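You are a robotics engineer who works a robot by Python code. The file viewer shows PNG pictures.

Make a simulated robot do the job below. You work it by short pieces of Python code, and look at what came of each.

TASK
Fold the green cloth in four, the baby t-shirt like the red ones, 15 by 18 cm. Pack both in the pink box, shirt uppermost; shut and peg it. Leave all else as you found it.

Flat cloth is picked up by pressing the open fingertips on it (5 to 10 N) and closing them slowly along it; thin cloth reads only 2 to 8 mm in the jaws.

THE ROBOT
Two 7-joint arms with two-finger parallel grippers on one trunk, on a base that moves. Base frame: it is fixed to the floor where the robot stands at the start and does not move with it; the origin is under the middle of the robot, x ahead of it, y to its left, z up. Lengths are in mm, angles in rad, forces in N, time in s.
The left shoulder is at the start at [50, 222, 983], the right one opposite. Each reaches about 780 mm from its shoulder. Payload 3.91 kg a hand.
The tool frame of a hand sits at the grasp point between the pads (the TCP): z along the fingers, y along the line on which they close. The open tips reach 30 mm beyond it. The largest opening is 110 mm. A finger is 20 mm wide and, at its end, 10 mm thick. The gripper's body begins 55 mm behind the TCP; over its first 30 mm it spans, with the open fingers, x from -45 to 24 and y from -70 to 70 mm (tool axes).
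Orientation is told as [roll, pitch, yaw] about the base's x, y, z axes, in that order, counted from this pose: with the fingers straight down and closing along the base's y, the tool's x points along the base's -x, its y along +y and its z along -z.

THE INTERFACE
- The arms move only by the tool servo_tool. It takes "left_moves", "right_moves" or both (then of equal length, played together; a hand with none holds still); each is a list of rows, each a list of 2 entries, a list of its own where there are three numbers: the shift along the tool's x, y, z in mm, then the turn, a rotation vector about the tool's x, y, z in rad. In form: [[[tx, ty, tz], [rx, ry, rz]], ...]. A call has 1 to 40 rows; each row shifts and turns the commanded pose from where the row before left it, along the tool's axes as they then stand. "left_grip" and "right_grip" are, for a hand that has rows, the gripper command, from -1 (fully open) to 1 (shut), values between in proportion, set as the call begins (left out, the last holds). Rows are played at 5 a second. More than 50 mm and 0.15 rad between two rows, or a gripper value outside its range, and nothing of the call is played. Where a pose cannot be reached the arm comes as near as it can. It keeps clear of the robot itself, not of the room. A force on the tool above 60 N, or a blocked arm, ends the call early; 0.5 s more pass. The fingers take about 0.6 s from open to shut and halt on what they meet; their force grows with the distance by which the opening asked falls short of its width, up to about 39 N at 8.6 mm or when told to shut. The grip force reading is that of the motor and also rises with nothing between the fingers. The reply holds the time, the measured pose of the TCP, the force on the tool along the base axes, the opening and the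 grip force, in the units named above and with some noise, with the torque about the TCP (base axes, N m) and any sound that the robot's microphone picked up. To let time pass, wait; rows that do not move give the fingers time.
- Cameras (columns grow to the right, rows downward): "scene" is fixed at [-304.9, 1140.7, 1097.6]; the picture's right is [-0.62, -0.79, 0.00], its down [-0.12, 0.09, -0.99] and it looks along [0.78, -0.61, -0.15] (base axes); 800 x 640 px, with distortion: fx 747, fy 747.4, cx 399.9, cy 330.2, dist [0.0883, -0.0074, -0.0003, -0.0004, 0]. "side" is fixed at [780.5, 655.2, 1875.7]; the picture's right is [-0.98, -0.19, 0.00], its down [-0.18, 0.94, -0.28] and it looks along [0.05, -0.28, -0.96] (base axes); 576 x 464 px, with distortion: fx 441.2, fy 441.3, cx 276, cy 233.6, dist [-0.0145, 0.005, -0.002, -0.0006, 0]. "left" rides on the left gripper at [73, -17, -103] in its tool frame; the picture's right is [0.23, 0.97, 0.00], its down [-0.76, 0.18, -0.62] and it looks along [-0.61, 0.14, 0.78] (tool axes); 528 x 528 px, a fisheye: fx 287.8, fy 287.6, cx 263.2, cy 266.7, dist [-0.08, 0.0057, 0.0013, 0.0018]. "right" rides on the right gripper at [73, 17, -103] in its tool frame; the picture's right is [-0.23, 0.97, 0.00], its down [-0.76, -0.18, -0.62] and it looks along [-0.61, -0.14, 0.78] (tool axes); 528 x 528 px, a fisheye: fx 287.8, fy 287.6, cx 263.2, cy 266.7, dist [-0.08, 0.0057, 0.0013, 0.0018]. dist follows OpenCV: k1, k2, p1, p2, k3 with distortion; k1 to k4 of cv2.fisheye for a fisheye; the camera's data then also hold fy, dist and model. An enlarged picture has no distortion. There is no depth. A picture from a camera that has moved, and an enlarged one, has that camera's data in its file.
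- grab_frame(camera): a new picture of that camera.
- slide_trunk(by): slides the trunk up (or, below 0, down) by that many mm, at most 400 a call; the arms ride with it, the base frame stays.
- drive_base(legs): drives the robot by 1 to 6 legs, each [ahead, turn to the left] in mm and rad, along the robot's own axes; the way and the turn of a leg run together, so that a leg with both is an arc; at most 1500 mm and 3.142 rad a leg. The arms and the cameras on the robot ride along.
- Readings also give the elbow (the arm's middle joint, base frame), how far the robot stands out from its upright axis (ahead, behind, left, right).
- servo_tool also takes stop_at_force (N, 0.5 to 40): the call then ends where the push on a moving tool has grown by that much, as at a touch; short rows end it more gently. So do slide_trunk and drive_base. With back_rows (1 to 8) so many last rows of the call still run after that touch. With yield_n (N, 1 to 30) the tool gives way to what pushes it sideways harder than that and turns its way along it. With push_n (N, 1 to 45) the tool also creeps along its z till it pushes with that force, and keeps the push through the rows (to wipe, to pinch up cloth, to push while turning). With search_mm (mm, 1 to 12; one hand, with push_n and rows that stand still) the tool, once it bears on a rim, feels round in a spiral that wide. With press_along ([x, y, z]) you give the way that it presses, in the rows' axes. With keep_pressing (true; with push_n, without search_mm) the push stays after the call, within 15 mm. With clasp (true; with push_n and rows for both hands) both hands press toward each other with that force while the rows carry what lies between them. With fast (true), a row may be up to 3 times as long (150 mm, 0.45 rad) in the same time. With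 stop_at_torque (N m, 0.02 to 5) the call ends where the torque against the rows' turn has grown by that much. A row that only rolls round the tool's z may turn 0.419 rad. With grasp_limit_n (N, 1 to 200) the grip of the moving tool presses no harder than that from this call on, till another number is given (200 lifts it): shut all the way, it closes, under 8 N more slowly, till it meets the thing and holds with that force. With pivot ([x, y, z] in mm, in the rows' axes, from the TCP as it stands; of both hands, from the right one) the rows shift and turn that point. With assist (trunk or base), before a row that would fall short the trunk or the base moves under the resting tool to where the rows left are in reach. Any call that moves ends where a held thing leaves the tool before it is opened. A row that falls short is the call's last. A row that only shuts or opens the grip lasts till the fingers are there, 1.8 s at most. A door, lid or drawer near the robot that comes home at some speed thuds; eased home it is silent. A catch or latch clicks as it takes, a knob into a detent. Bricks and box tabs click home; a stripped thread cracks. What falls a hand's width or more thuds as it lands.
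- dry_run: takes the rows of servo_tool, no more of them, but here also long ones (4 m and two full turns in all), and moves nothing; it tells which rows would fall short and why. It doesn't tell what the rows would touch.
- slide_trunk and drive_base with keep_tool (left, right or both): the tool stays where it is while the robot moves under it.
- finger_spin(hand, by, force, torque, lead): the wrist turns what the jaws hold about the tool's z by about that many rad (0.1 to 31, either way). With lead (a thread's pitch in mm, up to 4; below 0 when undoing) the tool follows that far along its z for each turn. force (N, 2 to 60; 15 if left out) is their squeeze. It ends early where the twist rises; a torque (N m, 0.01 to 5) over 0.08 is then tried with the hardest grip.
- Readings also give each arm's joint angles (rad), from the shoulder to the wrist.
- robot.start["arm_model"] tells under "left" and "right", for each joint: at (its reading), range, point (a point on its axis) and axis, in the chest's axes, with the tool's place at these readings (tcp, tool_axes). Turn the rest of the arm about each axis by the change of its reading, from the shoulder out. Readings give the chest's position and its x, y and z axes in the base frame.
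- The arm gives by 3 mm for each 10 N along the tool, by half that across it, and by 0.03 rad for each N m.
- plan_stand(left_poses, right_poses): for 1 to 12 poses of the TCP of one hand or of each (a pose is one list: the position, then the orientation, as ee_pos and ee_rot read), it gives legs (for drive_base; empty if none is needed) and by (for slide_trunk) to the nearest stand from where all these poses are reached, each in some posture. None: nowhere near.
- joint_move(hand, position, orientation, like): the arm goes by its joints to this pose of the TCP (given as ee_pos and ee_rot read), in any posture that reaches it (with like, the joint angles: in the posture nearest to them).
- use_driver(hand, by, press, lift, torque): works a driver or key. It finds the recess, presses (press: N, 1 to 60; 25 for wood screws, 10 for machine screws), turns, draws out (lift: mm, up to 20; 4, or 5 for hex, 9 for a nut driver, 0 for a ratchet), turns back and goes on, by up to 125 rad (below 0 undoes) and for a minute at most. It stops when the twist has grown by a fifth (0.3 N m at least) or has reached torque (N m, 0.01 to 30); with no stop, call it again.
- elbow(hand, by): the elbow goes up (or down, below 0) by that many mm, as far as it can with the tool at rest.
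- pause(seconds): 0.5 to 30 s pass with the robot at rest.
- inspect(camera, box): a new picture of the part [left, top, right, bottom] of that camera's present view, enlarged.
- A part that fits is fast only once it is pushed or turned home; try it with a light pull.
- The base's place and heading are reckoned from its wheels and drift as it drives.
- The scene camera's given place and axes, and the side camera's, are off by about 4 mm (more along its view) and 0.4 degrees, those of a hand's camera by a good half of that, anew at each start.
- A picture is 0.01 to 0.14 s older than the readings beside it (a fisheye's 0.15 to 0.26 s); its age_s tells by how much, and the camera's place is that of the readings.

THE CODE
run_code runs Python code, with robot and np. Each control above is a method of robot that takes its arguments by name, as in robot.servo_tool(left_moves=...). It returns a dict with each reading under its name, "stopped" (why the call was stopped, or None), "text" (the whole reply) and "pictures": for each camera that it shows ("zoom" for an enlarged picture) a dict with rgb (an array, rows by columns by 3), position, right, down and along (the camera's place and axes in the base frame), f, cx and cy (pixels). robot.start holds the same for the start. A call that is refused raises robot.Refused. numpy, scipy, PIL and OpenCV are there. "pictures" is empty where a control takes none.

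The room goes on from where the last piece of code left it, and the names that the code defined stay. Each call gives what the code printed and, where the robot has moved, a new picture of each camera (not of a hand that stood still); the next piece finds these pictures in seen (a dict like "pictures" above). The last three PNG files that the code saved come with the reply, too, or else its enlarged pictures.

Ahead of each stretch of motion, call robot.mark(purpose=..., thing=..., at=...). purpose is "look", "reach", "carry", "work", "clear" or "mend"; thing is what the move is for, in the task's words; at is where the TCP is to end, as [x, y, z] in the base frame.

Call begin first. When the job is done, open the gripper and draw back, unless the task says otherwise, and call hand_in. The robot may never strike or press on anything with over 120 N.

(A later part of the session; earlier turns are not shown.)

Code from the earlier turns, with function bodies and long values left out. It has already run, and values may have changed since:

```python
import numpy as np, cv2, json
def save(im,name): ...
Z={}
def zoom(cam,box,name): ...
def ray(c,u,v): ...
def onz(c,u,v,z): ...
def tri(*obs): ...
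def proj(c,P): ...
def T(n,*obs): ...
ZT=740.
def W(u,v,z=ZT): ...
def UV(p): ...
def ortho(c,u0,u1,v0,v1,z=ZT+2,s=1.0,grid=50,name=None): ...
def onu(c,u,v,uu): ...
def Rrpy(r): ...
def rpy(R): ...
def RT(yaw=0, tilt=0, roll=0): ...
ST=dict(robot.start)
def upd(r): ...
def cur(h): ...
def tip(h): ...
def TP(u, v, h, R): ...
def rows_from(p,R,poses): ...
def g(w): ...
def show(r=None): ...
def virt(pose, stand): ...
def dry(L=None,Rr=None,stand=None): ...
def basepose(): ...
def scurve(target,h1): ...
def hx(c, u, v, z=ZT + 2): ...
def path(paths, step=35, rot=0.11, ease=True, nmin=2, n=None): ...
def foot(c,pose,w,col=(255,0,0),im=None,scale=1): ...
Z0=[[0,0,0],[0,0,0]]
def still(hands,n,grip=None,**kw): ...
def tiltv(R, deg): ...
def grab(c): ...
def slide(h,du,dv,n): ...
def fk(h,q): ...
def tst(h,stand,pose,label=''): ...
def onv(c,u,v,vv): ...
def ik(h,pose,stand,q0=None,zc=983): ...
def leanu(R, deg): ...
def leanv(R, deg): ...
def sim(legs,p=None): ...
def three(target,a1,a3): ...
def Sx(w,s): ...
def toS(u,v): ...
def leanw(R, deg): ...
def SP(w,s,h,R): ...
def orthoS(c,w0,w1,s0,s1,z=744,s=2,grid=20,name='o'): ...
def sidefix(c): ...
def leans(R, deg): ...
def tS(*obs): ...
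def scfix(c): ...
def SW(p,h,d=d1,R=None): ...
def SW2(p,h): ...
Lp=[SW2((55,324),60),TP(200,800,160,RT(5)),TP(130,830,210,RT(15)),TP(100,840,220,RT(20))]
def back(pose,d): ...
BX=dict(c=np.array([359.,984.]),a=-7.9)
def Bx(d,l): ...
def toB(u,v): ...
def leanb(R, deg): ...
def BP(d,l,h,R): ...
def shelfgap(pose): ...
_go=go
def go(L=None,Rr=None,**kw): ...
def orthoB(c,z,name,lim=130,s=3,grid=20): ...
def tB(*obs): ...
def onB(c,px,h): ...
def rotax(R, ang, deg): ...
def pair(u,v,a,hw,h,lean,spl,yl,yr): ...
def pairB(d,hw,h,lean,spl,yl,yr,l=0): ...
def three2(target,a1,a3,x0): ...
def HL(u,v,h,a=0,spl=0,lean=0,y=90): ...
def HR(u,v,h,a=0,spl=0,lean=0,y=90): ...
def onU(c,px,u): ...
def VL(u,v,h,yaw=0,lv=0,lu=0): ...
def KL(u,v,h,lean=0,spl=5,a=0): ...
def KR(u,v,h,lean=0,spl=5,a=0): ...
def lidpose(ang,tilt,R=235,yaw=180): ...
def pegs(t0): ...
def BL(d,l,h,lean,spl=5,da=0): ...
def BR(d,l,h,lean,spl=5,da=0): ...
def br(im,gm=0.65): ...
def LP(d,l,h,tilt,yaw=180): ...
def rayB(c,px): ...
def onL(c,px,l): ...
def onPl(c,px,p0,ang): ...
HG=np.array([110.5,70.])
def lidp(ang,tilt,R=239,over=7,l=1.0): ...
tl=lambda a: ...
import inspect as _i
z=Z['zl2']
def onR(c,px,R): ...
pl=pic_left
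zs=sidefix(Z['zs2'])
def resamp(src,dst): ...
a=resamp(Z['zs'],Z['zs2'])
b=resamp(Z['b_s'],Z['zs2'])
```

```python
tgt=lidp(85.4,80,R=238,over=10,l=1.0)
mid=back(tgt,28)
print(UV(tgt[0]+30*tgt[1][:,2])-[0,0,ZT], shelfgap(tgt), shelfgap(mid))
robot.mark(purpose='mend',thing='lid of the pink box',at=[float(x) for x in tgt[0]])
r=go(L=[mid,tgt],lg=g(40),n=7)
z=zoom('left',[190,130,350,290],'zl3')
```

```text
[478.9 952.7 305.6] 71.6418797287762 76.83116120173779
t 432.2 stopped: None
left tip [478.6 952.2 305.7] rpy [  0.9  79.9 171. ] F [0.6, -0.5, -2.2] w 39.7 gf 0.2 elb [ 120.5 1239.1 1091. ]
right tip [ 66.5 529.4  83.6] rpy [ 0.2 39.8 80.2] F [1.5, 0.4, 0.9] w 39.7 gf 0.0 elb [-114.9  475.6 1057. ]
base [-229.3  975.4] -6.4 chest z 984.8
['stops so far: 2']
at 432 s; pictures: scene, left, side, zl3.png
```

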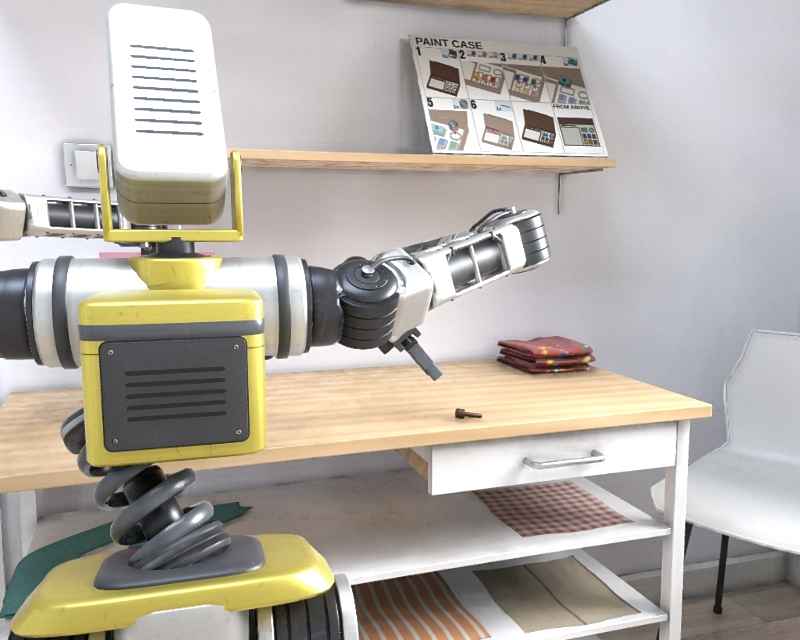

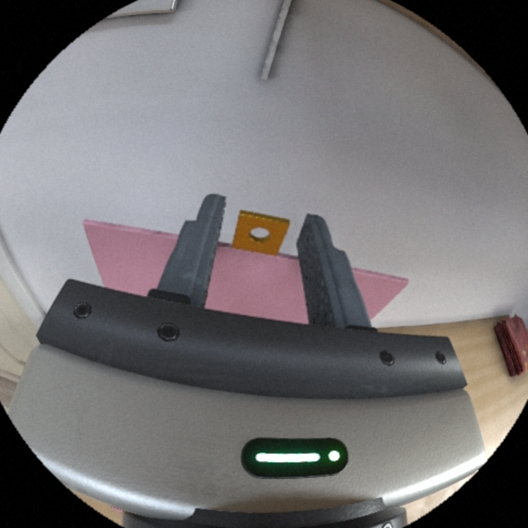

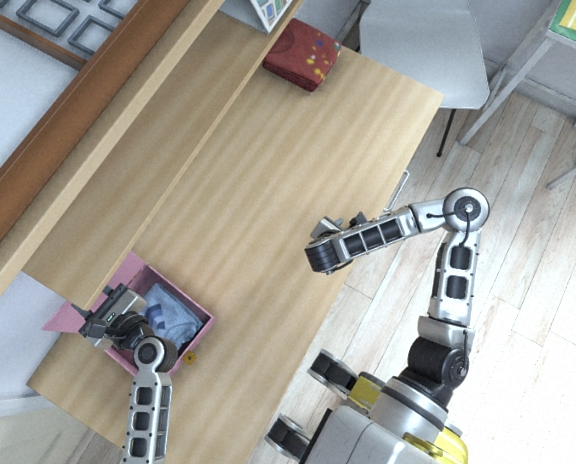

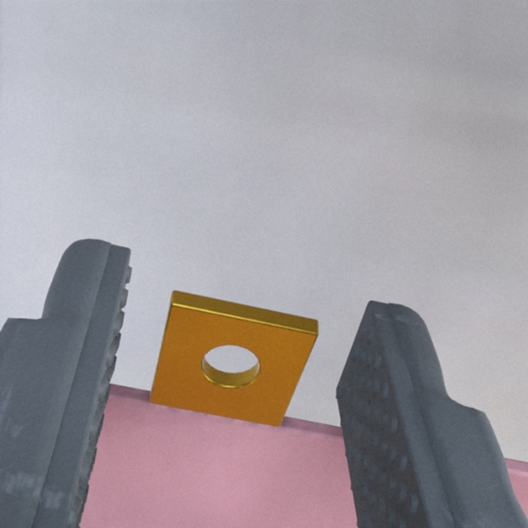

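```python
z2,z3=Z['zl2'],Z['zl3']
p,R=cur('left')
for nm,a,b in [('tl',(207,160),(171,303)),('tr',(326,189),(318,333)),('bl',(186,261),(149,402)),('br',(295,284),(281,426)),('hole',(253,222),(230,366))]:
    P,e=tri((z2,*a),(z3,*b)); q,_=tB((z2,*a),(z3,*b))
    print(nm,q.round(1),e,'R',np.hypot(q[0]-HG[0],q[2]-HG[1]).round(1),'tool',(R.T@(P-p)).round(1))
# finger tip corners for reference
for x in(10,-10):
    for y in(-19.85,19.85):
        print(x,y,proj(z3,p+R@np.array([x,y,30])).round())
```

```text
tl [ 98.9  13.5 310.1] [0.1, 0.1] R 240.3 tool [  3.6 -13.   25.6]
tr [ 99.  -13.1 310.1] [0.1, 0.1] R 240.3 tool [ 3.6 13.7 25.7]
bl [ 99.8  13.7 284.1] [0.0, 0.0] R 214.4 tool [-21.8 -13.2  31. ]
br [ 99.2 -13.1 284.9] [0.0, 0.0] R 215.2 tool [-21.2  13.6  30.4]
hole [ 98.5   0.6 298.7] [0.1, 0.1] R 229.0 tool [-7.6 -0.  27.2]
10 -19.85 [[140. 250.]]
10 19.85 [[359. 297.]]
-10 -19.85 [[123. 348.]]
-10 19.85 [[327. 388.]]
at 432 s; pictures: none, as the robot has not moved
```

```python
def bywidth(z,a,b,w):
    p,R=cur('left')
    o,d1=ray(z,*a); o,d2=ray(z,*b)
    o=R.T@(o-p); d1=R.T@d1; d2=R.T@d2
    best=None
    for t in np.arange(80,350,0.25):
        p1=o+t*d1; t2=((p1[[0,2]]-o[[0,2]])@d2[[0,2]])/(d2[[0,2]]@d2[[0,2]]); p2=o+t2*d2
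        e=abs(abs(p1[1]-p2[1])-w)
        if best is None or e<best[0]: best=(e,p1.round(1),p2.round(1))
    return best[1:]
for w in (25,25.8,26.5):
    print(w,bywidth(z3,(171,303),(318,333),w),bywidth(z3,(149,402),(281,426),w))
print('finger tips',bywidth(z3,(130,248),(369,300),39.7))
print(z3['position'],p+R@np.array([73,-17,-103]))
```

```text
25 (array([  7.9, -13.1,  17.6]), array([ 8. , 11.9, 17.6])) (array([-14.8, -13.4,  21.1]), array([-14.7,  11.6,  21.2]))
25.8 (array([  5.8, -13. ,  21.6]), array([ 5.8, 12.8, 21.6])) (array([-17.6, -13.3,  25. ]), array([-17.4,  12.5,  25.1]))
26.5 (array([  4. , -12.9,  24.9]), array([ 4.1, 13.6, 24.9])) (array([-20. , -13.2,  28.5]), array([-19.9,  13.2,  28.6]))
finger tips (array([ 15.2, -21.1,  19. ]), array([15.1, 18.6, 19. ]))
[1103.2  632.4 1141.2] [1103.7  632.7 1140.9]
at 432 s; pictures: none, as the robot has not moved
```

```python
p,R=cur('left')
robot.mark(purpose='reach',thing='lid of the pink box',at=[float(x) for x in p+6*R[:,2]])
r=robot.servo_tool(left_moves=[[[0,0,6],[0,0,0]]]+[Z0]*6,left_grip=1,grasp_limit_n=18); show(r)
z=zoom('left',[190,150,350,310],'zl4')
```

```text
t 433.7 stopped: None
left tip [484.4 951.2 304.6] rpy [  1.2  79.9 171.3] F [0.4, -0.8, -2.2] w 25.5 gf 15.6 elb [ 120.9 1234.9 1093. ]
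right tip [ 66.6 529.4  83.6] rpy [ 0.2 39.8 80.2] F [1.4, 0.5, 0.7] w 39.7 gf 0.1 elb [-113.9  476.  1058. ]
base [-229.3  975.4] -6.4 chest z 985.5
at 434 s; pictures: scene, left, side, zl4.png
```

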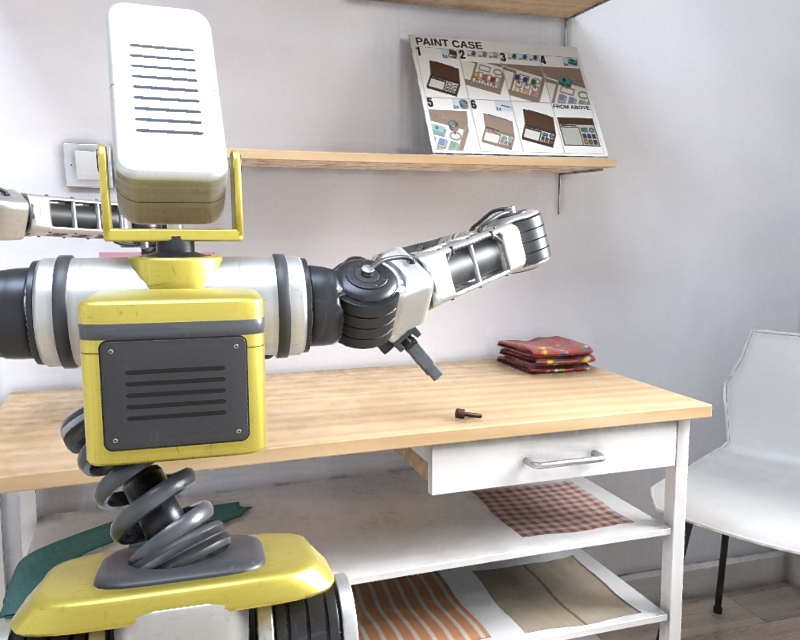

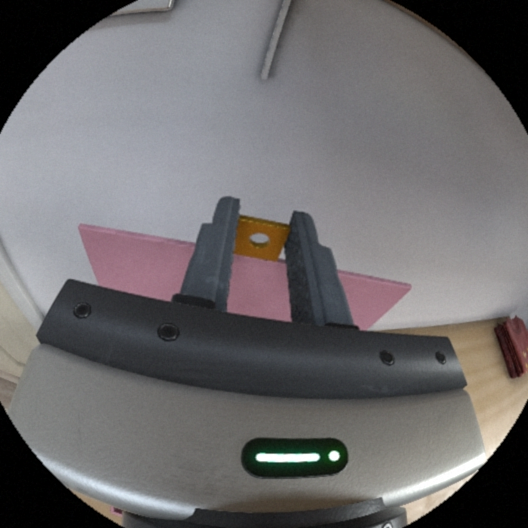

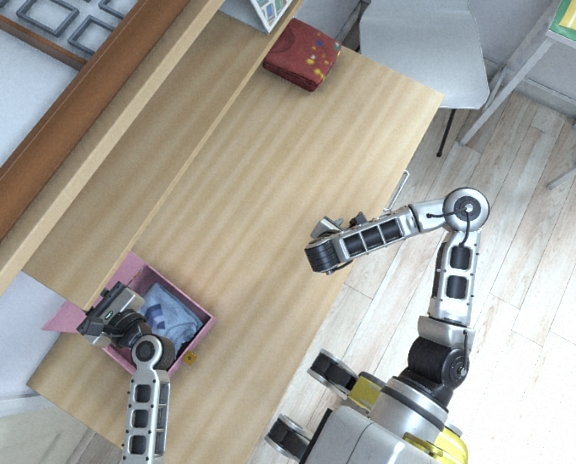

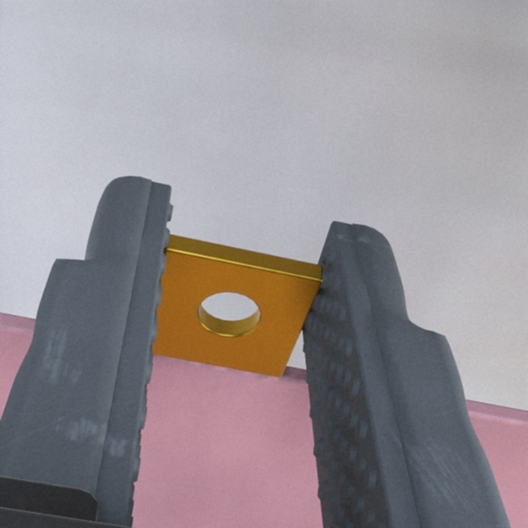

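```python
z4=Z['zl4']
print(bywidth(z4,(167,248),(322,280),26),bywidth(z4,(150,352),(284,375),26))
piv=np.array([-2.5,0,19.0])
p,R=cur('left'); q=UV(p+R@piv); b0=np.r_[toB(q[0],q[1]),q[2]-ZT]
H2=np.array([110.5,68.0]); R0=np.hypot(b0[0]-H2[0],b0[2]-H2[1]); a0=np.degrees(np.arctan2(b0[2]-H2[1],H2[0]-b0[0]))
print(b0,R0,a0)
def lidq(ang,tilt,Rr=None,l=None):
    a=np.radians(ang); Rm=rotax(RT(BX['a']+180),BX['a'],-tilt)
    Rr=R0 if Rr is None else Rr; l=np.interp(ang,[0,a0],[-1.0,b0[1]]) if l is None else l
    P=W(*Bx(H2[0]-Rr*np.cos(a),l),ZT+H2[1]+Rr*np.sin(a))
    return P-Rm@piv,Rm
angs=list(np.linspace(a0,40,9)[1:])
Lp=[lidq(a,tl(a)) for a in angs]
print([round(shelfgap(x)) for x in Lp])
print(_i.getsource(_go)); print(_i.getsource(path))
```

```text
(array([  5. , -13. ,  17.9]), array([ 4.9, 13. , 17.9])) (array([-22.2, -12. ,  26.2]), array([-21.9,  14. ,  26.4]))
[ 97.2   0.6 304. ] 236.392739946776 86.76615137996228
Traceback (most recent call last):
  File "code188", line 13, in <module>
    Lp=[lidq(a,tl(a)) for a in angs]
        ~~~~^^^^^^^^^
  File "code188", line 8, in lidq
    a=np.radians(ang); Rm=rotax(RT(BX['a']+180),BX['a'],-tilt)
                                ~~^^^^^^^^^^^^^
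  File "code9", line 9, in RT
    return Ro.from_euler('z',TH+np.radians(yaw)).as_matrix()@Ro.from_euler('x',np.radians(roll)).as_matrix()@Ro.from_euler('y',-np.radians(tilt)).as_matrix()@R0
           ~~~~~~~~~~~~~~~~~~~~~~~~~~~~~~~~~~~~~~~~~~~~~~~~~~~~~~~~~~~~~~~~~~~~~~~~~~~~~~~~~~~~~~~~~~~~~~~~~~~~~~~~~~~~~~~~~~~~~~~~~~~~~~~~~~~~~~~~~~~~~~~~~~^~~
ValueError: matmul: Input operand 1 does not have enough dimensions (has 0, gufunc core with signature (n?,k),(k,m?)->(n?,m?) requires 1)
at 434 s; pictures: none, as the robot has not moved
```

```python
RL=float(R0); R0=np.diag([-1.,1.,-1.])
def lidq(ang,tilt,Rr=None,l=None):
    a=np.radians(ang); Rm=rotax(RT(BX['a']+180),BX['a'],-tilt)
    Rr=RL if Rr is None else Rr; l=np.interp(ang,[0,a0],[-1.0,b0[1]]) if l is None else l
    P=W(*Bx(H2[0]-Rr*np.cos(a),l),ZT+H2[1]+Rr*np.sin(a))
    return P-Rm@piv,Rm
print(lidq(a0,80)[0],cur('left')[0]); print(lidq(a0,80)[1].round(3),cur('left')[1].round(3))
angs=list(np.linspace(a0,40,9)[1:])
Lp=[lidq(a,tl(a)) for a in angs]
print([round(shelfgap(x)) for x in Lp])
```

```text
[1178.1  572.  1049.8] [1178.1  572.1 1049.8]
[[ 0.2 -0.5  0.9]
 [-0.1 -0.9 -0.5]
 [ 1.   0.  -0.2]] [[ 0.2 -0.5  0.9]
 [-0.1 -0.9 -0.5]
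 [ 1.   0.  -0.2]]
[79, 92, 109, 126, 144, 164, 182, 200]
at 434 s; pictures: none, as the robot has not moved
```

```python
angs=list(np.linspace(a0,14,12)[1:])
Lp=[lidq(a,tl(a)) for a in angs]
robot.mark(purpose='work',thing='lid of the pink box',at=[float(x) for x in lidq(0.4,50)[0]])
r=go(L=Lp,n=20)
z=zoom('left',[170,130,370,330],'zl5')
```

```text
t 438.1 stopped: None
left tip [270.3 986.6 121.2] rpy [ -0.2  56.2 170.5] F [0.1, 0.4, 1.5] w 25.5 gf 19.1 elb [ 114.4 1290.9 1069. ]
right tip [ 66.4 529.3  83.7] rpy [ 0.2 39.8 80.2] F [0.1, -0.5, 0.0] w 39.7 gf 0.1 elb [-113.9  476.  1058. ]
base [-229.3  975.4] -6.4 chest z 985.3
['stops so far: 2']
at 438 s; pictures: scene, left, side, zl5.png
```

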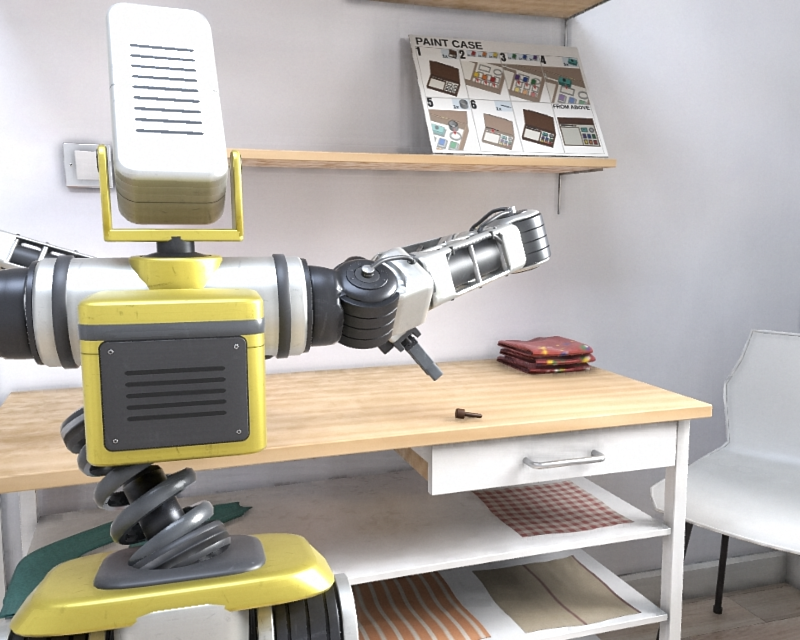

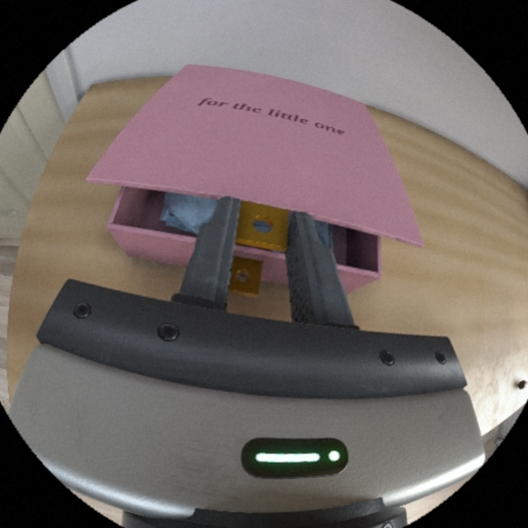

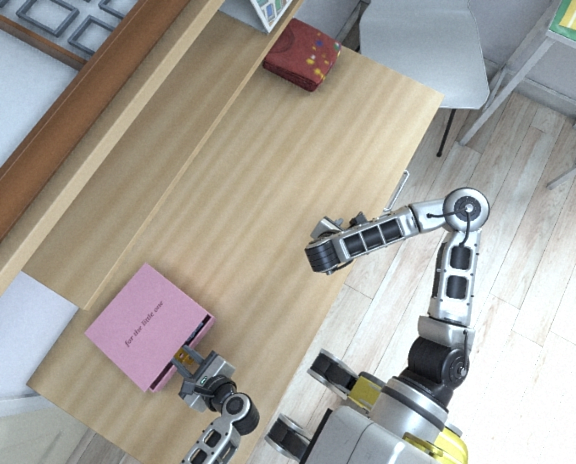

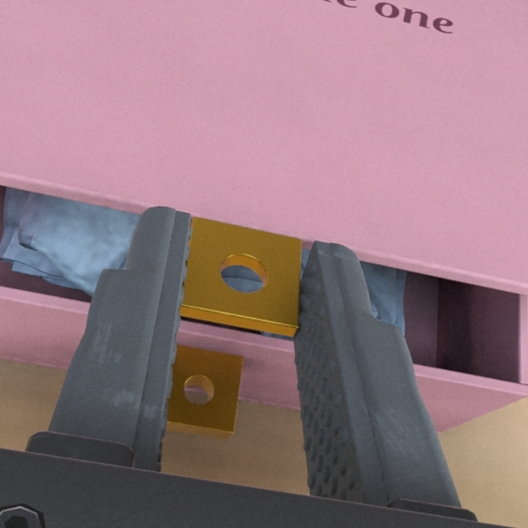

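```python
z5=Z['zl5']; p,R=cur('left')
def t2B(v):
    q=UV(p+R@np.array(v)); return np.r_[toB(q[0],q[1]),q[2]-ZT].round(1)
for a,b in [((190,217),(302,239)),((182,305),(299,327))]:
    u1,u2=bywidth(z5,a,b,26); print(u1,u2,t2B(u1),t2B(u2))
for h in (50,54,57,60):
    print(h,'hole',onB(z5,(199,388),h),'corners',onB(z5,(243,357),h),onB(z5,(235,431),h))
pl=seen['left']
for px in [(108,226),(380,276)]: print('rim corner',onB(pl,px,67))
for px in [(87,179),(423,245)]: print('lid corner',onR(pl,px,221))
for px in [(187,66),(366,104)]: print('lid back corner',onB(pl,px,70))
zz=zoom('left',[215,245,275,305],'zl6')
```

```text
[  8.7 -14.1  30.5] [ 9.  11.9 30.7] [-103.4   13.4  128.2] [-102.9  -12.6  128.3]
[ -3.2 -12.6  12.9] [-3.1 13.4 13. ] [-124.6   11.8  128.1] [-124.3  -14.2  128.1]
50 hole [-119.8   -0.8] corners [-106.1  -14. ] [-132.1  -14.8]
54 hole [-120.9   -0.5] corners [-107.5  -13.4] [-133.   -14.2]
57 hole [-121.8   -0.3] corners [-108.6  -13. ] [-133.7  -13.8]
60 hole [-122.6   -0. ] corners [-109.6  -12.6] [-134.3  -13.4]
rim corner [-106.9  109. ]
rim corner [-105.3 -108.4]
lid corner [(array([-103. ,  106.2,  127.1]), 15.0, np.float64(175.2))]
lid corner [(array([-102.4, -103.6,  129.5]), 15.6, np.float64(189.9))]
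lid back corner [108.4 110.2]
lid back corner [ 114.9 -110. ]
at 438 s; pictures: zl6.png
```

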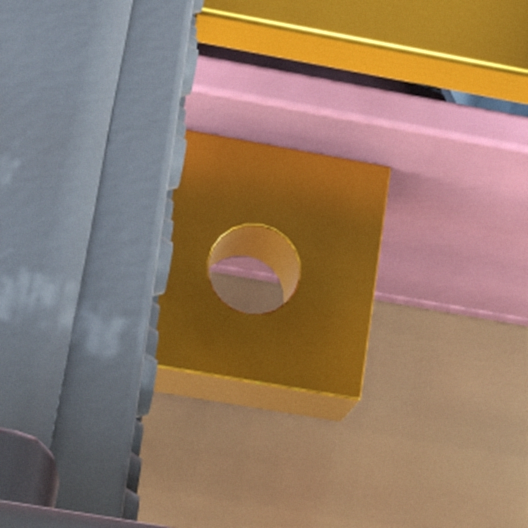

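```python
angs=[10,6,3,0.2]
Lp=[lidq(a,np.interp(a,[0,14],[54,56.2])) for a in angs]
r=go(L=Lp,n=12,stop_at_force=6)
z=zoom('left',[170,130,370,330],'zl7')
```

```text
t 441.6 stopped: stopped in row 12 (left hand): the force on the tool changed by as much as was asked; the commanded pose now lies on the row's line, as far along as the tool got
left tip [263.9 988.   66.5] rpy [ -0.2  54.1 170.2] F [1.9, -0.4, 0.3] w 25.5 gf 17.8 elb [ 124.3 1283.7 1040. ]
right tip [ 66.5 529.4  83.6] rpy [ 0.2 39.8 80.2] F [0.5, 0.0, 0.5] w 39.7 gf 0.0 elb [-114.9  475.6 1057. ]
base [-229.3  975.4] -6.4 chest z 984.9
['stops so far: 2', "stopped in row 12 (left hand): the force on the tool changed by as much as was asked; the commanded pose now lies on the row's line, as far along as the tool got"]
at 442 s; pictures: scene, left, side, zl7.png
```

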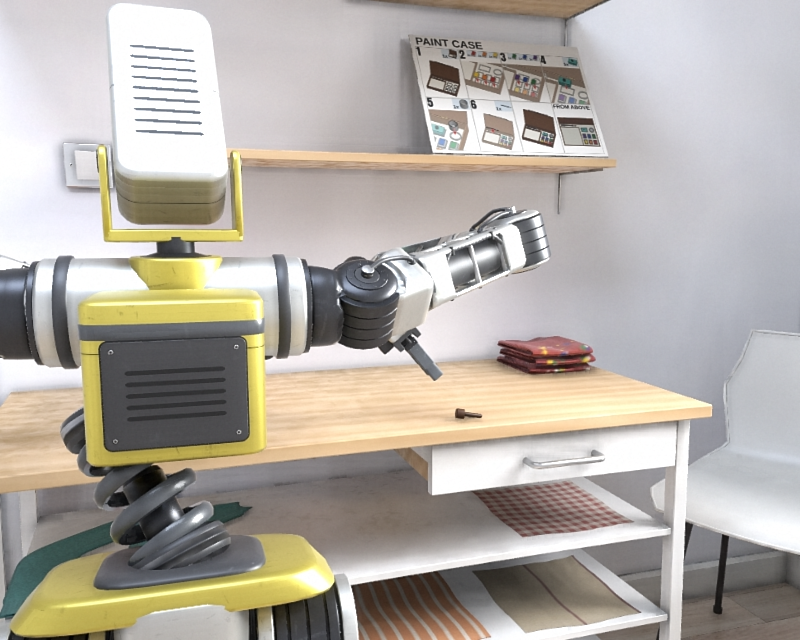

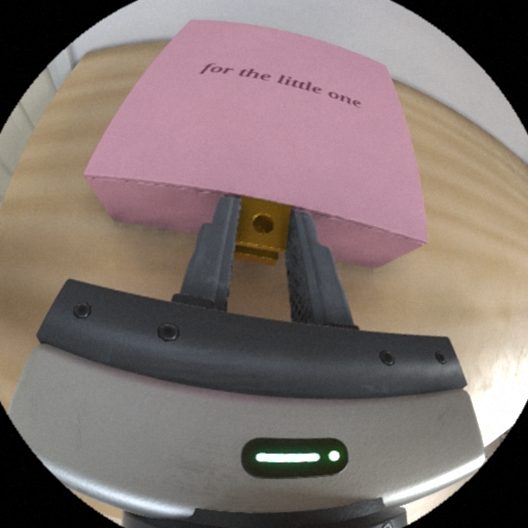

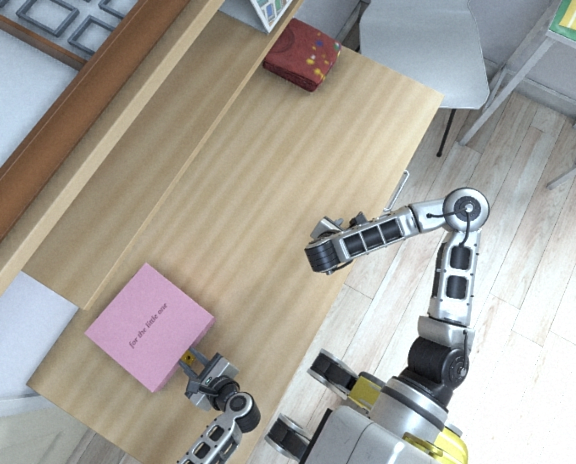

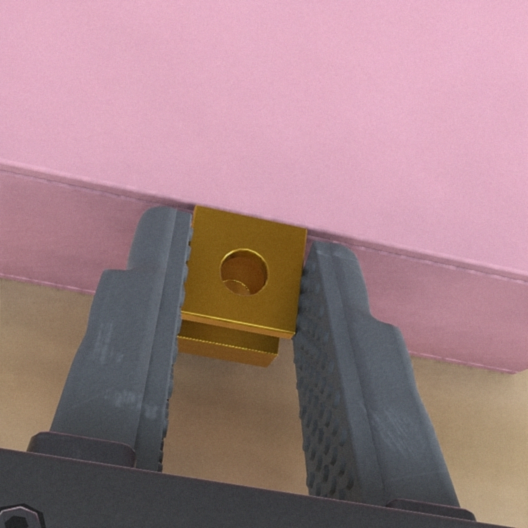

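```python
zp=zoom('right',[225,125,305,205],'peg_r')
zq=zoom('scene',[440,390,500,438],'peg_s')
z7=Z['zl7']
for h in (70,72,74): print(h,onB(z7,(244,271),h),onB(z7,(182,312),h),onB(z7,(294,332),h))
print(t2B(bywidth(z7,(182,312),(294,332),26)[0]))
```

```text
70 [-118.3   -0.5] [-130.9   11.7] [-130.6  -13.8]
72 [-119.3   -0.3] [-131.7   11.8] [-131.3  -13.4]
74 [-120.2   -0.1] [-132.4   11.8] [-132.   -12.9]
[-123.4   11.3  121.4]
at 442 s; pictures: peg_r.png, peg_s.png
```

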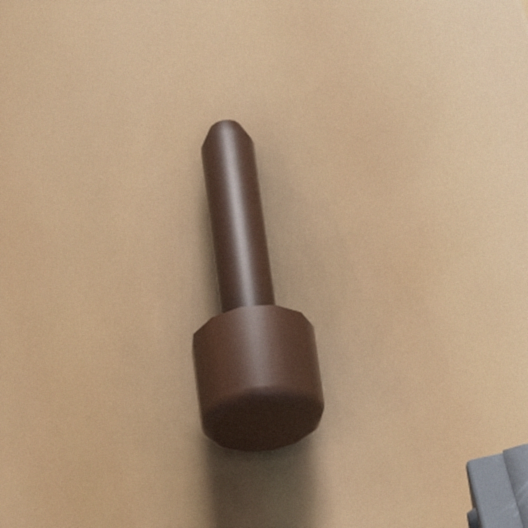

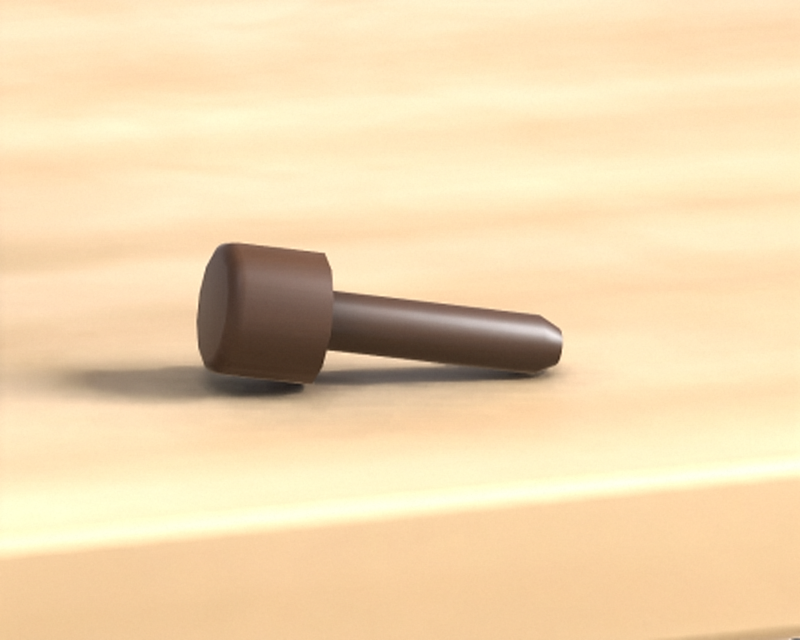

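```python
from scipy.optimize import least_squares
zp,zq=Z['peg_r'],Z['peg_s']
P0=W(55,485,ZT+9)
ds=np.linalg.norm(P0-np.array(zq['position'])); print('scene dist',ds,'px/mm',zq['f']/ds,'r dist',np.linalg.norm(P0-np.array(zp['position'])),zp['f'])
def pegmesh(u,v,az,Dh,Lh,Ds,Ls,tilt=None,h0=0.5):
    # origin: centre of the head's underside
    if tilt is None: tilt=np.arctan2((Dh-Ds)/2,Ls-3)
    a=np.array([np.cos(az)*np.cos(tilt),np.sin(az)*np.cos(tilt),-np.sin(tilt)])
    o=np.array([u,v,ZT+h0+Dh/2*np.cos(tilt)])
    e1=np.array([-np.sin(az),np.cos(az),0]); e2=np.cross(a,e1)
    t=np.linspace(0,2*np.pi,48)[:,None]; C=np.cos(t)*e1+np.sin(t)*e2
    f=lambda Q: np.array([W(*q) for q in Q])
    head=np.vstack([o+Dh/2*C,o-(Lh-1.2)*a+Dh/2*C,o-Lh*a+(Dh/2-1.2)*C])
    sh=np.vstack([o+Ds/2*C,o+(Ls-3)*a+Ds/2*C,o+Ls*a+(Ds/2-1.8)*C])
    return f(head),f(sh),o,a
def sil(c,parts):
    return [cv2.convexHull(proj(c,P).astype(np.float32))[:,0] for P in parts]
def sd(hull,pt): return cv2.pointPolygonTest(hull.reshape(-1,1,2),(float(pt[0]),float(pt[1])),True)
hr=[(193,336),(196,380),(200,420),(212,439),(236,449),(262,451),(290,447),(313,431),(324,406),(320,365),(314,324),(300,311),(273,305),(215,315)]
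sr=[(202,150),(208,200),(215,260),(220,305),(274,300),(266,230),(259,180),(253,142),(238,124),(226,120),(213,126)]
hs=[(228,243),(280,248),(324,253),(331,275),(330,345),(315,383),(260,379),(214,372),(200,350),(197,315),(203,272),(214,250)]
ss=[(340,292),(440,303),(540,314),(561,330),(562,345),(558,363),(538,375),(440,363),(335,350)]
def res(x):
    hd,sh,o,a=pegmesh(*x[:7]); H,S=sil(zp,[hd,sh]); r=[sd(H,q) for q in hr]+[sd(S,q) for q in sr]
    c=dict(zq); c['position']=np.array(zq['position'])+x[7]*np.array(zq['right'])+x[8]*np.array(zq['down'])
    H,S=sil(c,[hd,sh]); r+=[0.7*sd(H,q) for q in hs]+[0.7*sd(S,q) for q in ss]
    return np.array(r)
x0=np.array([55,478,np.radians(-100),18,14,8,34,0,0.])
hd,sh,o,a=pegmesh(*x0[:7]); q=proj(zq,W(*o))[0]; k=zq['f']/ds
x0[7]=(q[0]-312)/k; x0[8]=(q[1]-318)/k
s=least_squares(res,x0,diff_step=None,x_scale=[1,1,.02,1,1,1,1,1,1],jac=lambda x:np.stack([(res(x+d)-res(x-d))/(2*d.sum()) for d in np.diag([.1,.1,.003,.1,.1,.1,.1,.1,.1])],1))
print(s.x.round(2),np.degrees(s.x[2]),np.sqrt(np.mean(s.fun**2)))
hd,sh,o,a=pegmesh(*s.x[:7]); print(o-[0,0,ZT],a,np.degrees(np.arcsin(-a[2])))
im=zp['rgb'].copy()
for H in sil(zp,[hd,sh]): cv2.polylines(im,[H.round().astype(np.int32)],True,(0,255,0),1)
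save(im,'pegfit.png'); PEG=s.x.copy()
```

```text
scene dist 1345.4050898444768 px/mm 7.419029462088501 r dist 235.75371708956553 1567.7
[ 58.  476.6  -1.8  17.7  14.1   7.9  33.8   0.6   0.5] -101.61864772171086 0.9963371027039131
[ 58.  476.6   9.2] [-0.2 -1.  -0.2] 9.040522688830494
at 442 s; pictures: pegfit.png
```

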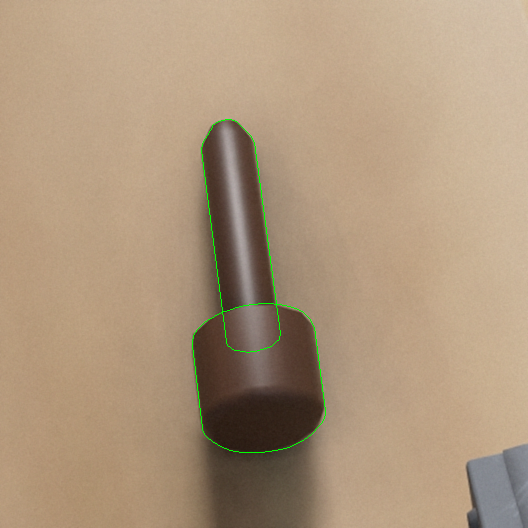

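```python
az=np.degrees(PEG[2]); hd,sh,po,pa=pegmesh(*PEG[:7])
pb=np.array([0,0,1.])-pa[2]*pa; pb/=np.linalg.norm(pb)
Rg=rotax(RT(az+180-360),az+180,40)
tg=po-4.0*pa-1.6*pb
grasp=TP(tg[0],tg[1],tg[2]-ZT,Rg); print(tg-[0,0,ZT])
pre=(grasp[0]-14*Rg[:,2]+[0,0,3],Rg)
azl=BX['a']-35
Rl=rotax(RT(azl+180),azl,-58)
aim=W(*Bx(-120,0),ZT+71)
park=(aim-(135+30)*Rl[:,2],Rl)
print('park tip',UV(park[0]+30*Rl[:,2])-[0,0,ZT])
oL=path({'left':[back(cur('left'),40),park]},n=9)['left']
oR=path({'right':[pre]},n=12)['right']
rowsL=[Z0]*3+rows_from(*cur('left'),oL); rowsR=rows_from(*cur('right'),oR)
print(robot.dry_run(left_moves=rowsL,right_moves=rowsR)['text'])
print(ST['right joints'] if 'right joints' in ST else [k for k in ST])
```

```text
[ 58.8 480.7   8.3]
park tip [ 177.7 1069.7  142.5]
left hand would fall short: row 8, 9, 10, 11, 12 (row 8: joint 4 at its end (1 is at the shoulder); short by 11.0 mm and 0.052 rad; the last pose is in reach with the trunk moved by -100.0 mm; with assist the robot looks for a place from which the rows are in reach)
['stopped', 'text', 'time', 'left_ee_pos', 'left_ee_rot', 'left_ft_force', 'left_ft_torque', 'left_grip_width', 'left_grasp_force', 'left_joint angles', 'left_elbow', 'right_ee_pos', 'right_ee_rot', 'right_ft_force', 'right_ft_torque', 'right_grip_width', 'right_grasp_force', 'right_joint angles', 'right_elbow', 'trunk travel left (down, up)', 'robot x, y, heading', 'stands out', 'chest position', 'chest axes', 'pictures', 'arm_model', "left joints allow a turn about the tool's z of", "right joints allow a turn about the tool's z of", 'left_mean force', 'right_mean force', 'left hand out of reach, approached as far as the arm can', 'stops so far', 'stopped in leg 3', 'the right wrist leant on something, up to 18 N', 'stopped in leg 1',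 'stopped in row 9 (left hand)', 'stopped in row 12 (left hand)']
at 442 s; pictures: scene, side
```

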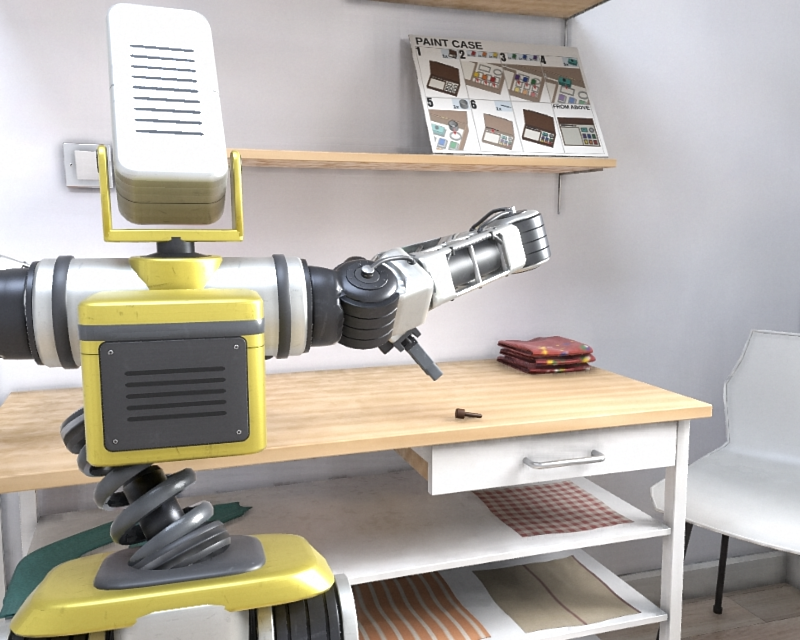

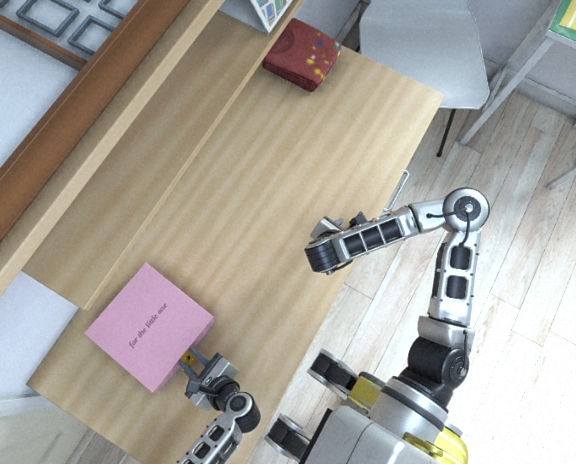

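```python
def parkpose(da,tilt,dist):
    azl=BX['a']-da; Rl=rotax(RT(azl+180),azl,-tilt)
    return (aim-(dist+30)*Rl[:,2],Rl)
for da,tilt,dist in [(50,55,125),(55,50,130),(60,55,130),(45,45,125),(65,55,135)]:
    park=parkpose(da,tilt,dist)
    oL=path({'left':[back(cur('left'),30),park]},n=9)['left']
    rows=rows_from(*cur('left'),oL)
    q=UV(park[0]+30*park[1][:,2])
    print(da,tilt,dist,len(rows),toB(q[0],q[1]),q[2]-ZT,robot.dry_run(left_moves=rows)['text'][:150])
```

```text
50 55 125 9 [-185.8   78.4] 142.69705454388077 every row is in reach
55 50 130 10 [-177.1   81.6] 154.56238925925004 every row is in reach
60 55 130 10 [-173.2   92.2] 145.56493672563602 every row is in reach
45 45 125 9 [-182.5   62.5] 159.38834764831847 every row is in reach
65 55 135 11 [-166.7  100.2] 148.43281890739127 every row is in reach
at 442 s; pictures: scene, side
```

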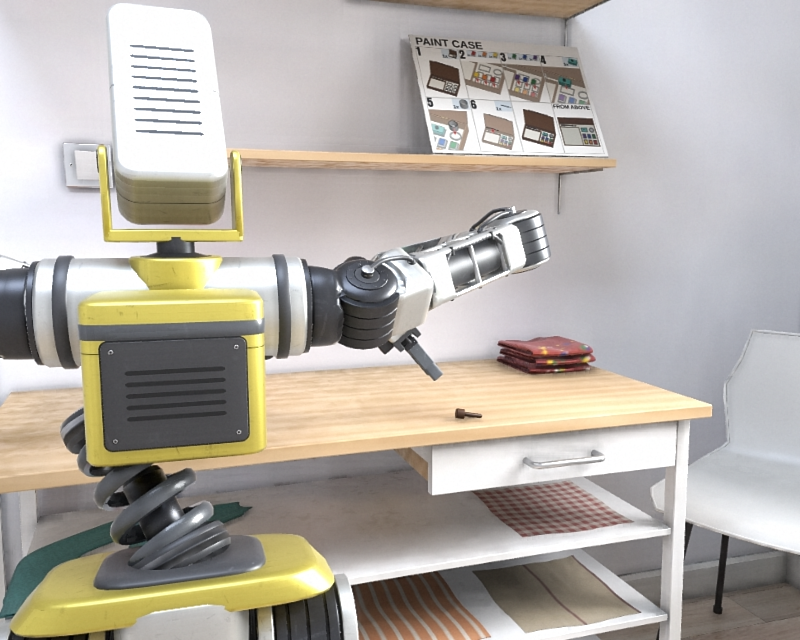

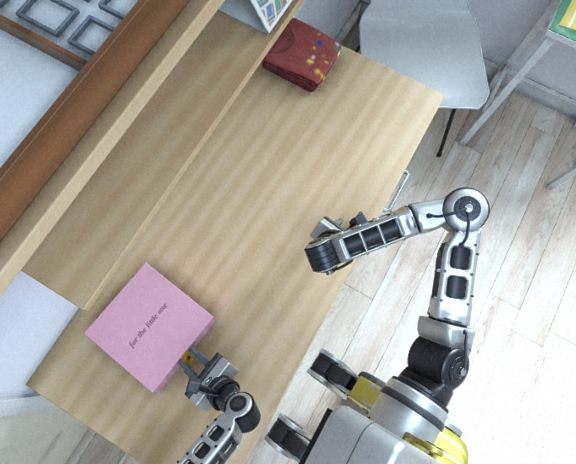

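```python
park=parkpose(50,55,125)
oL=path({'left':[back(cur('left'),32),park]},n=9)['left']
rowsL=[Z0]*3+rows_from(*cur('left'),oL)
robot.mark(purpose='clear',thing='lid of the pink box',at=[float(x) for x in park[0]])
r=robot.servo_tool(left_moves=rowsL,left_grip=g(48)); show(r); print([l for l in r['text'].split('\n') if 'sound' in l or 'heard' in l])
robot.mark(purpose='reach',thing='peg',at=[float(x) for x in grasp[0]])
r=go(Rr=[pre],rg=g(36),n=5)
z=zoom('right',[205,150,325,270],'peg_r2')
```

```text
t 444.7 stopped: None
left tip [ 207.6 1077.2  142.8] rpy [  0.7  54.9 120.7] F [1.7, -0.5, -3.1] w 47.6 gf 0.1 elb [ -48.9 1468.5 1025. ]
right tip [ 66.5 529.4  83.6] rpy [ 0.2 39.8 80.2] F [1.1, 0.4, 1.1] w 39.7 gf 0.1 elb [-114.9  475.6 1057. ]
base [-229.3  975.4] -6.4 chest z 985.0
[]
t 446.2 stopped: None
left tip [ 207.6 1077.3  142.8] rpy [  0.7  54.8 120.7] F [1.7, -0.4, -3.0] w 47.6 gf 0.0 elb [ -48.  1468.9 1025. ]
right tip [ 60.7 489.6  22. ] rpy [-0.3 39.9 78.2] F [0.7, -1.2, 1.4] w 35.7 gf 0.0 elb [-131.2  464.8 1022. ]
base [-229.3  975.4] -6.4 chest z 984.7
['stops so far: 2']
at 446 s; pictures: scene, right, left, side, peg_r2.png
```

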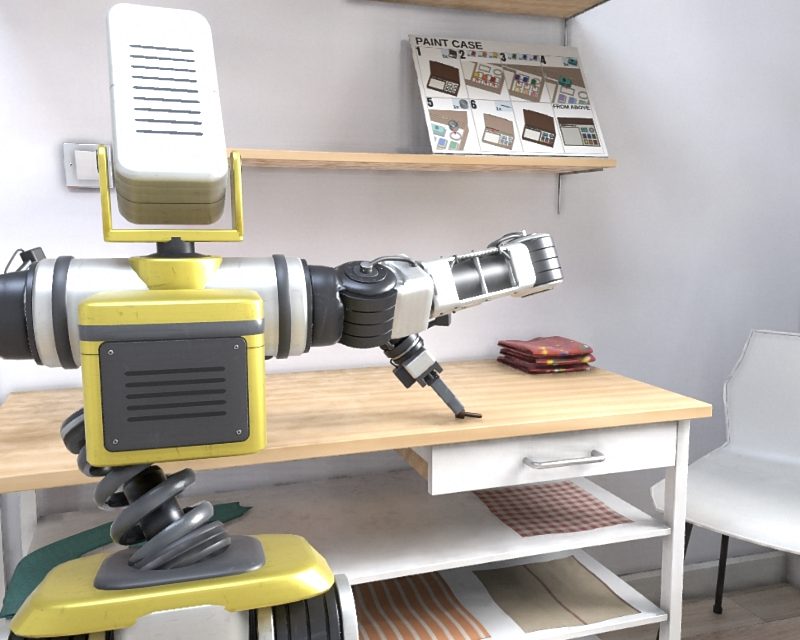

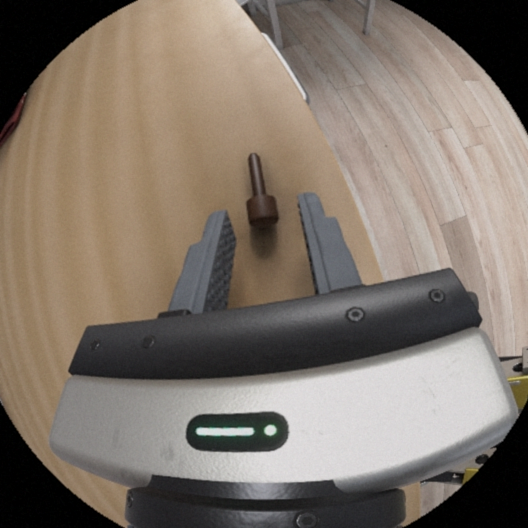

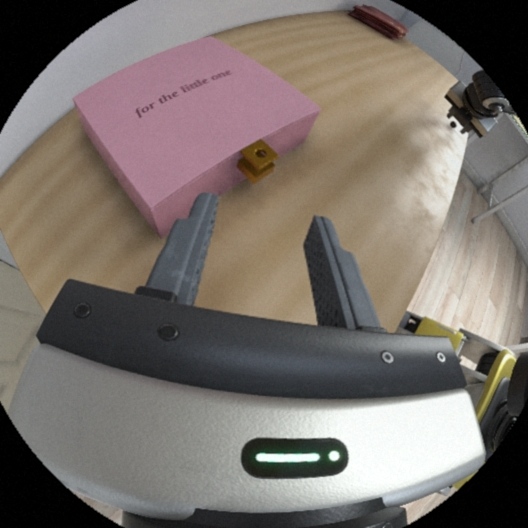

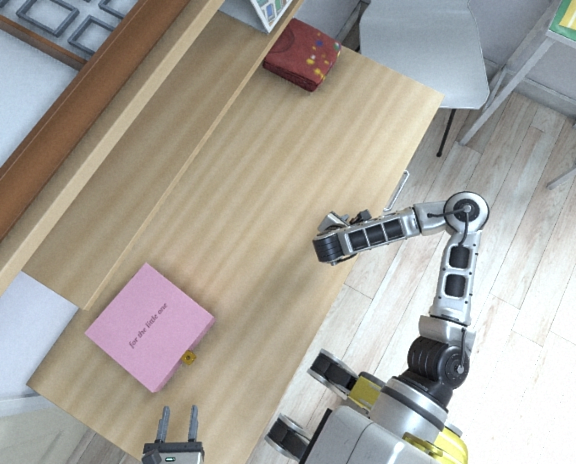

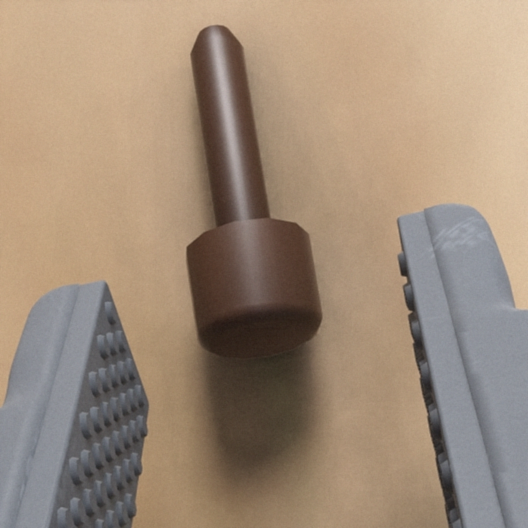

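```python
z2=Z['peg_r2']
im=z2['rgb'].copy()
for H in sil(z2,[hd,sh]): cv2.polylines(im,[H.round().astype(np.int32)],True,(0,255,0),1)
p,R=cur('right')
for y in (-18.9,18.9):
    q=proj(z2,[p+R@np.array([x,y,30]) for x in (10,-10)]); cv2.polylines(im,[q.round().astype(np.int32)],False,(255,0,0),1); print(q)
save(im,'pegfit2.png')
zs_=zoom('scene',[425,375,505,439],'peg_s2')
zh=zoom('left',[225,125,295,195],'hasp1')
```

```text
[[ 89.2 287.4]
 [134.6 415. ]]
[[382.5 224.7]
 [406.4 361.7]]
at 446 s; pictures: pegfit2.png, peg_s2.png, hasp1.png
```

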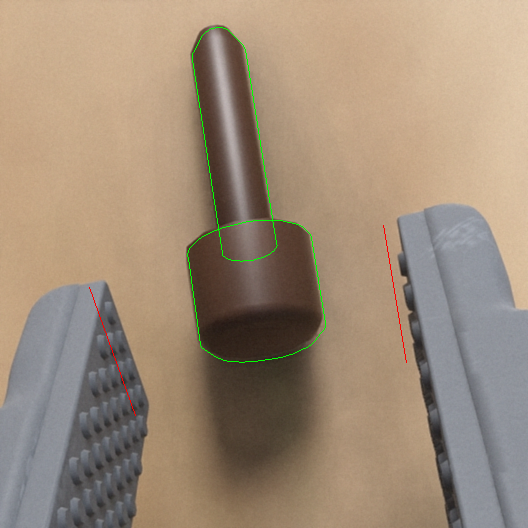

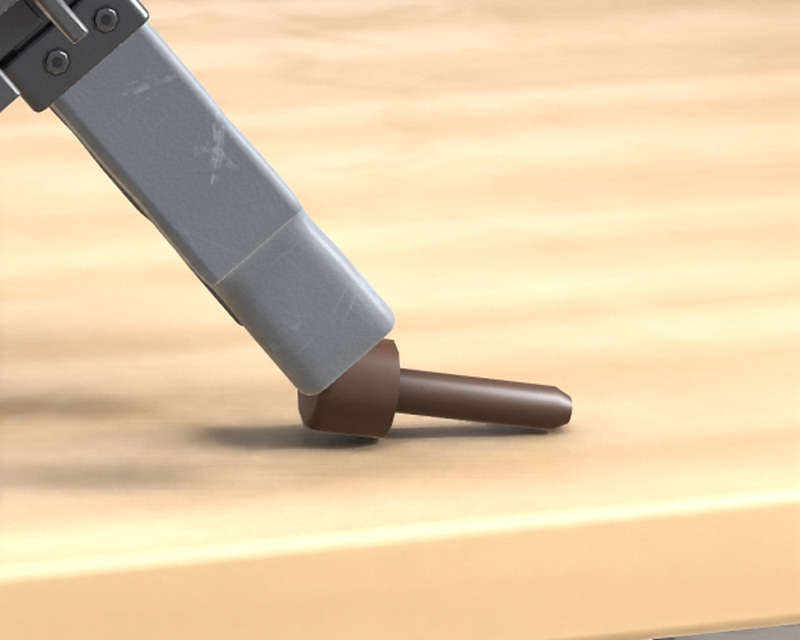

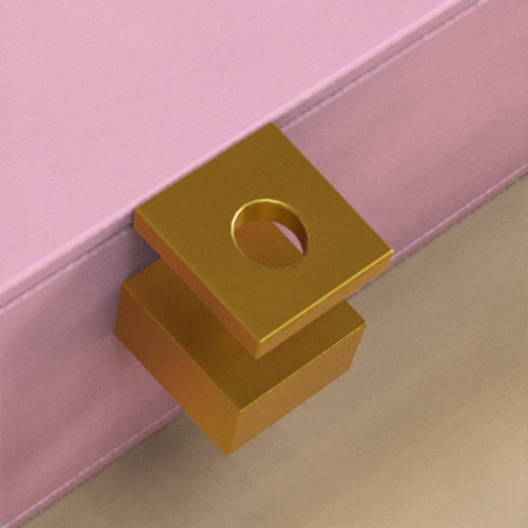

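```python
grasp2=(grasp[0]-1.8*Rg[:,1]+[0,0,0.2],Rg)
robot.mark(purpose='reach',thing='peg',at=[float(x) for x in grasp2[0]])
r=go(Rr=[grasp2],n=3)
r=still(['right'],5,grip=1,grasp_limit_n=30)
z=zoom('right',[205,150,325,270],'peg_r3')
zs_=zoom('scene',[425,375,505,439],'peg_s3')
```

```text
t 447.4 stopped: None
left tip [ 207.5 1077.2  142.6] rpy [  0.7  54.8 120.7] F [2.2, -0.2, -2.7] w 47.6 gf 0.1 elb [ -48.  1468.9 1026. ]
right tip [ 60.1 480.4   8.5] rpy [ 0.4 39.8 78.6] F [0.8, 0.4, 0.8] w 35.7 gf 0.1 elb [-134.7  462.5 1012. ]
base [-229.3  975.4] -6.4 chest z 985.7
['stops so far: 2']
t 449.4 stopped: None
left tip [ 207.6 1077.3  142.7] rpy [  0.7  54.8 120.7] F [2.1, -0.3, -2.7] w 47.6 gf 0.0 elb [ -48.  1468.9 1026. ]
right tip [ 60.2 480.2   8.4] rpy [ 0.4 39.8 78.7] F [1.0, -0.3, 0.9] w 16.5 gf 28.1 elb [-134.7  462.5 1012. ]
base [-229.3  975.4] -6.4 chest z 985.7
['stops so far: 2']
at 449 s; pictures: scene, right, side, peg_r3.png, peg_s3.png
```

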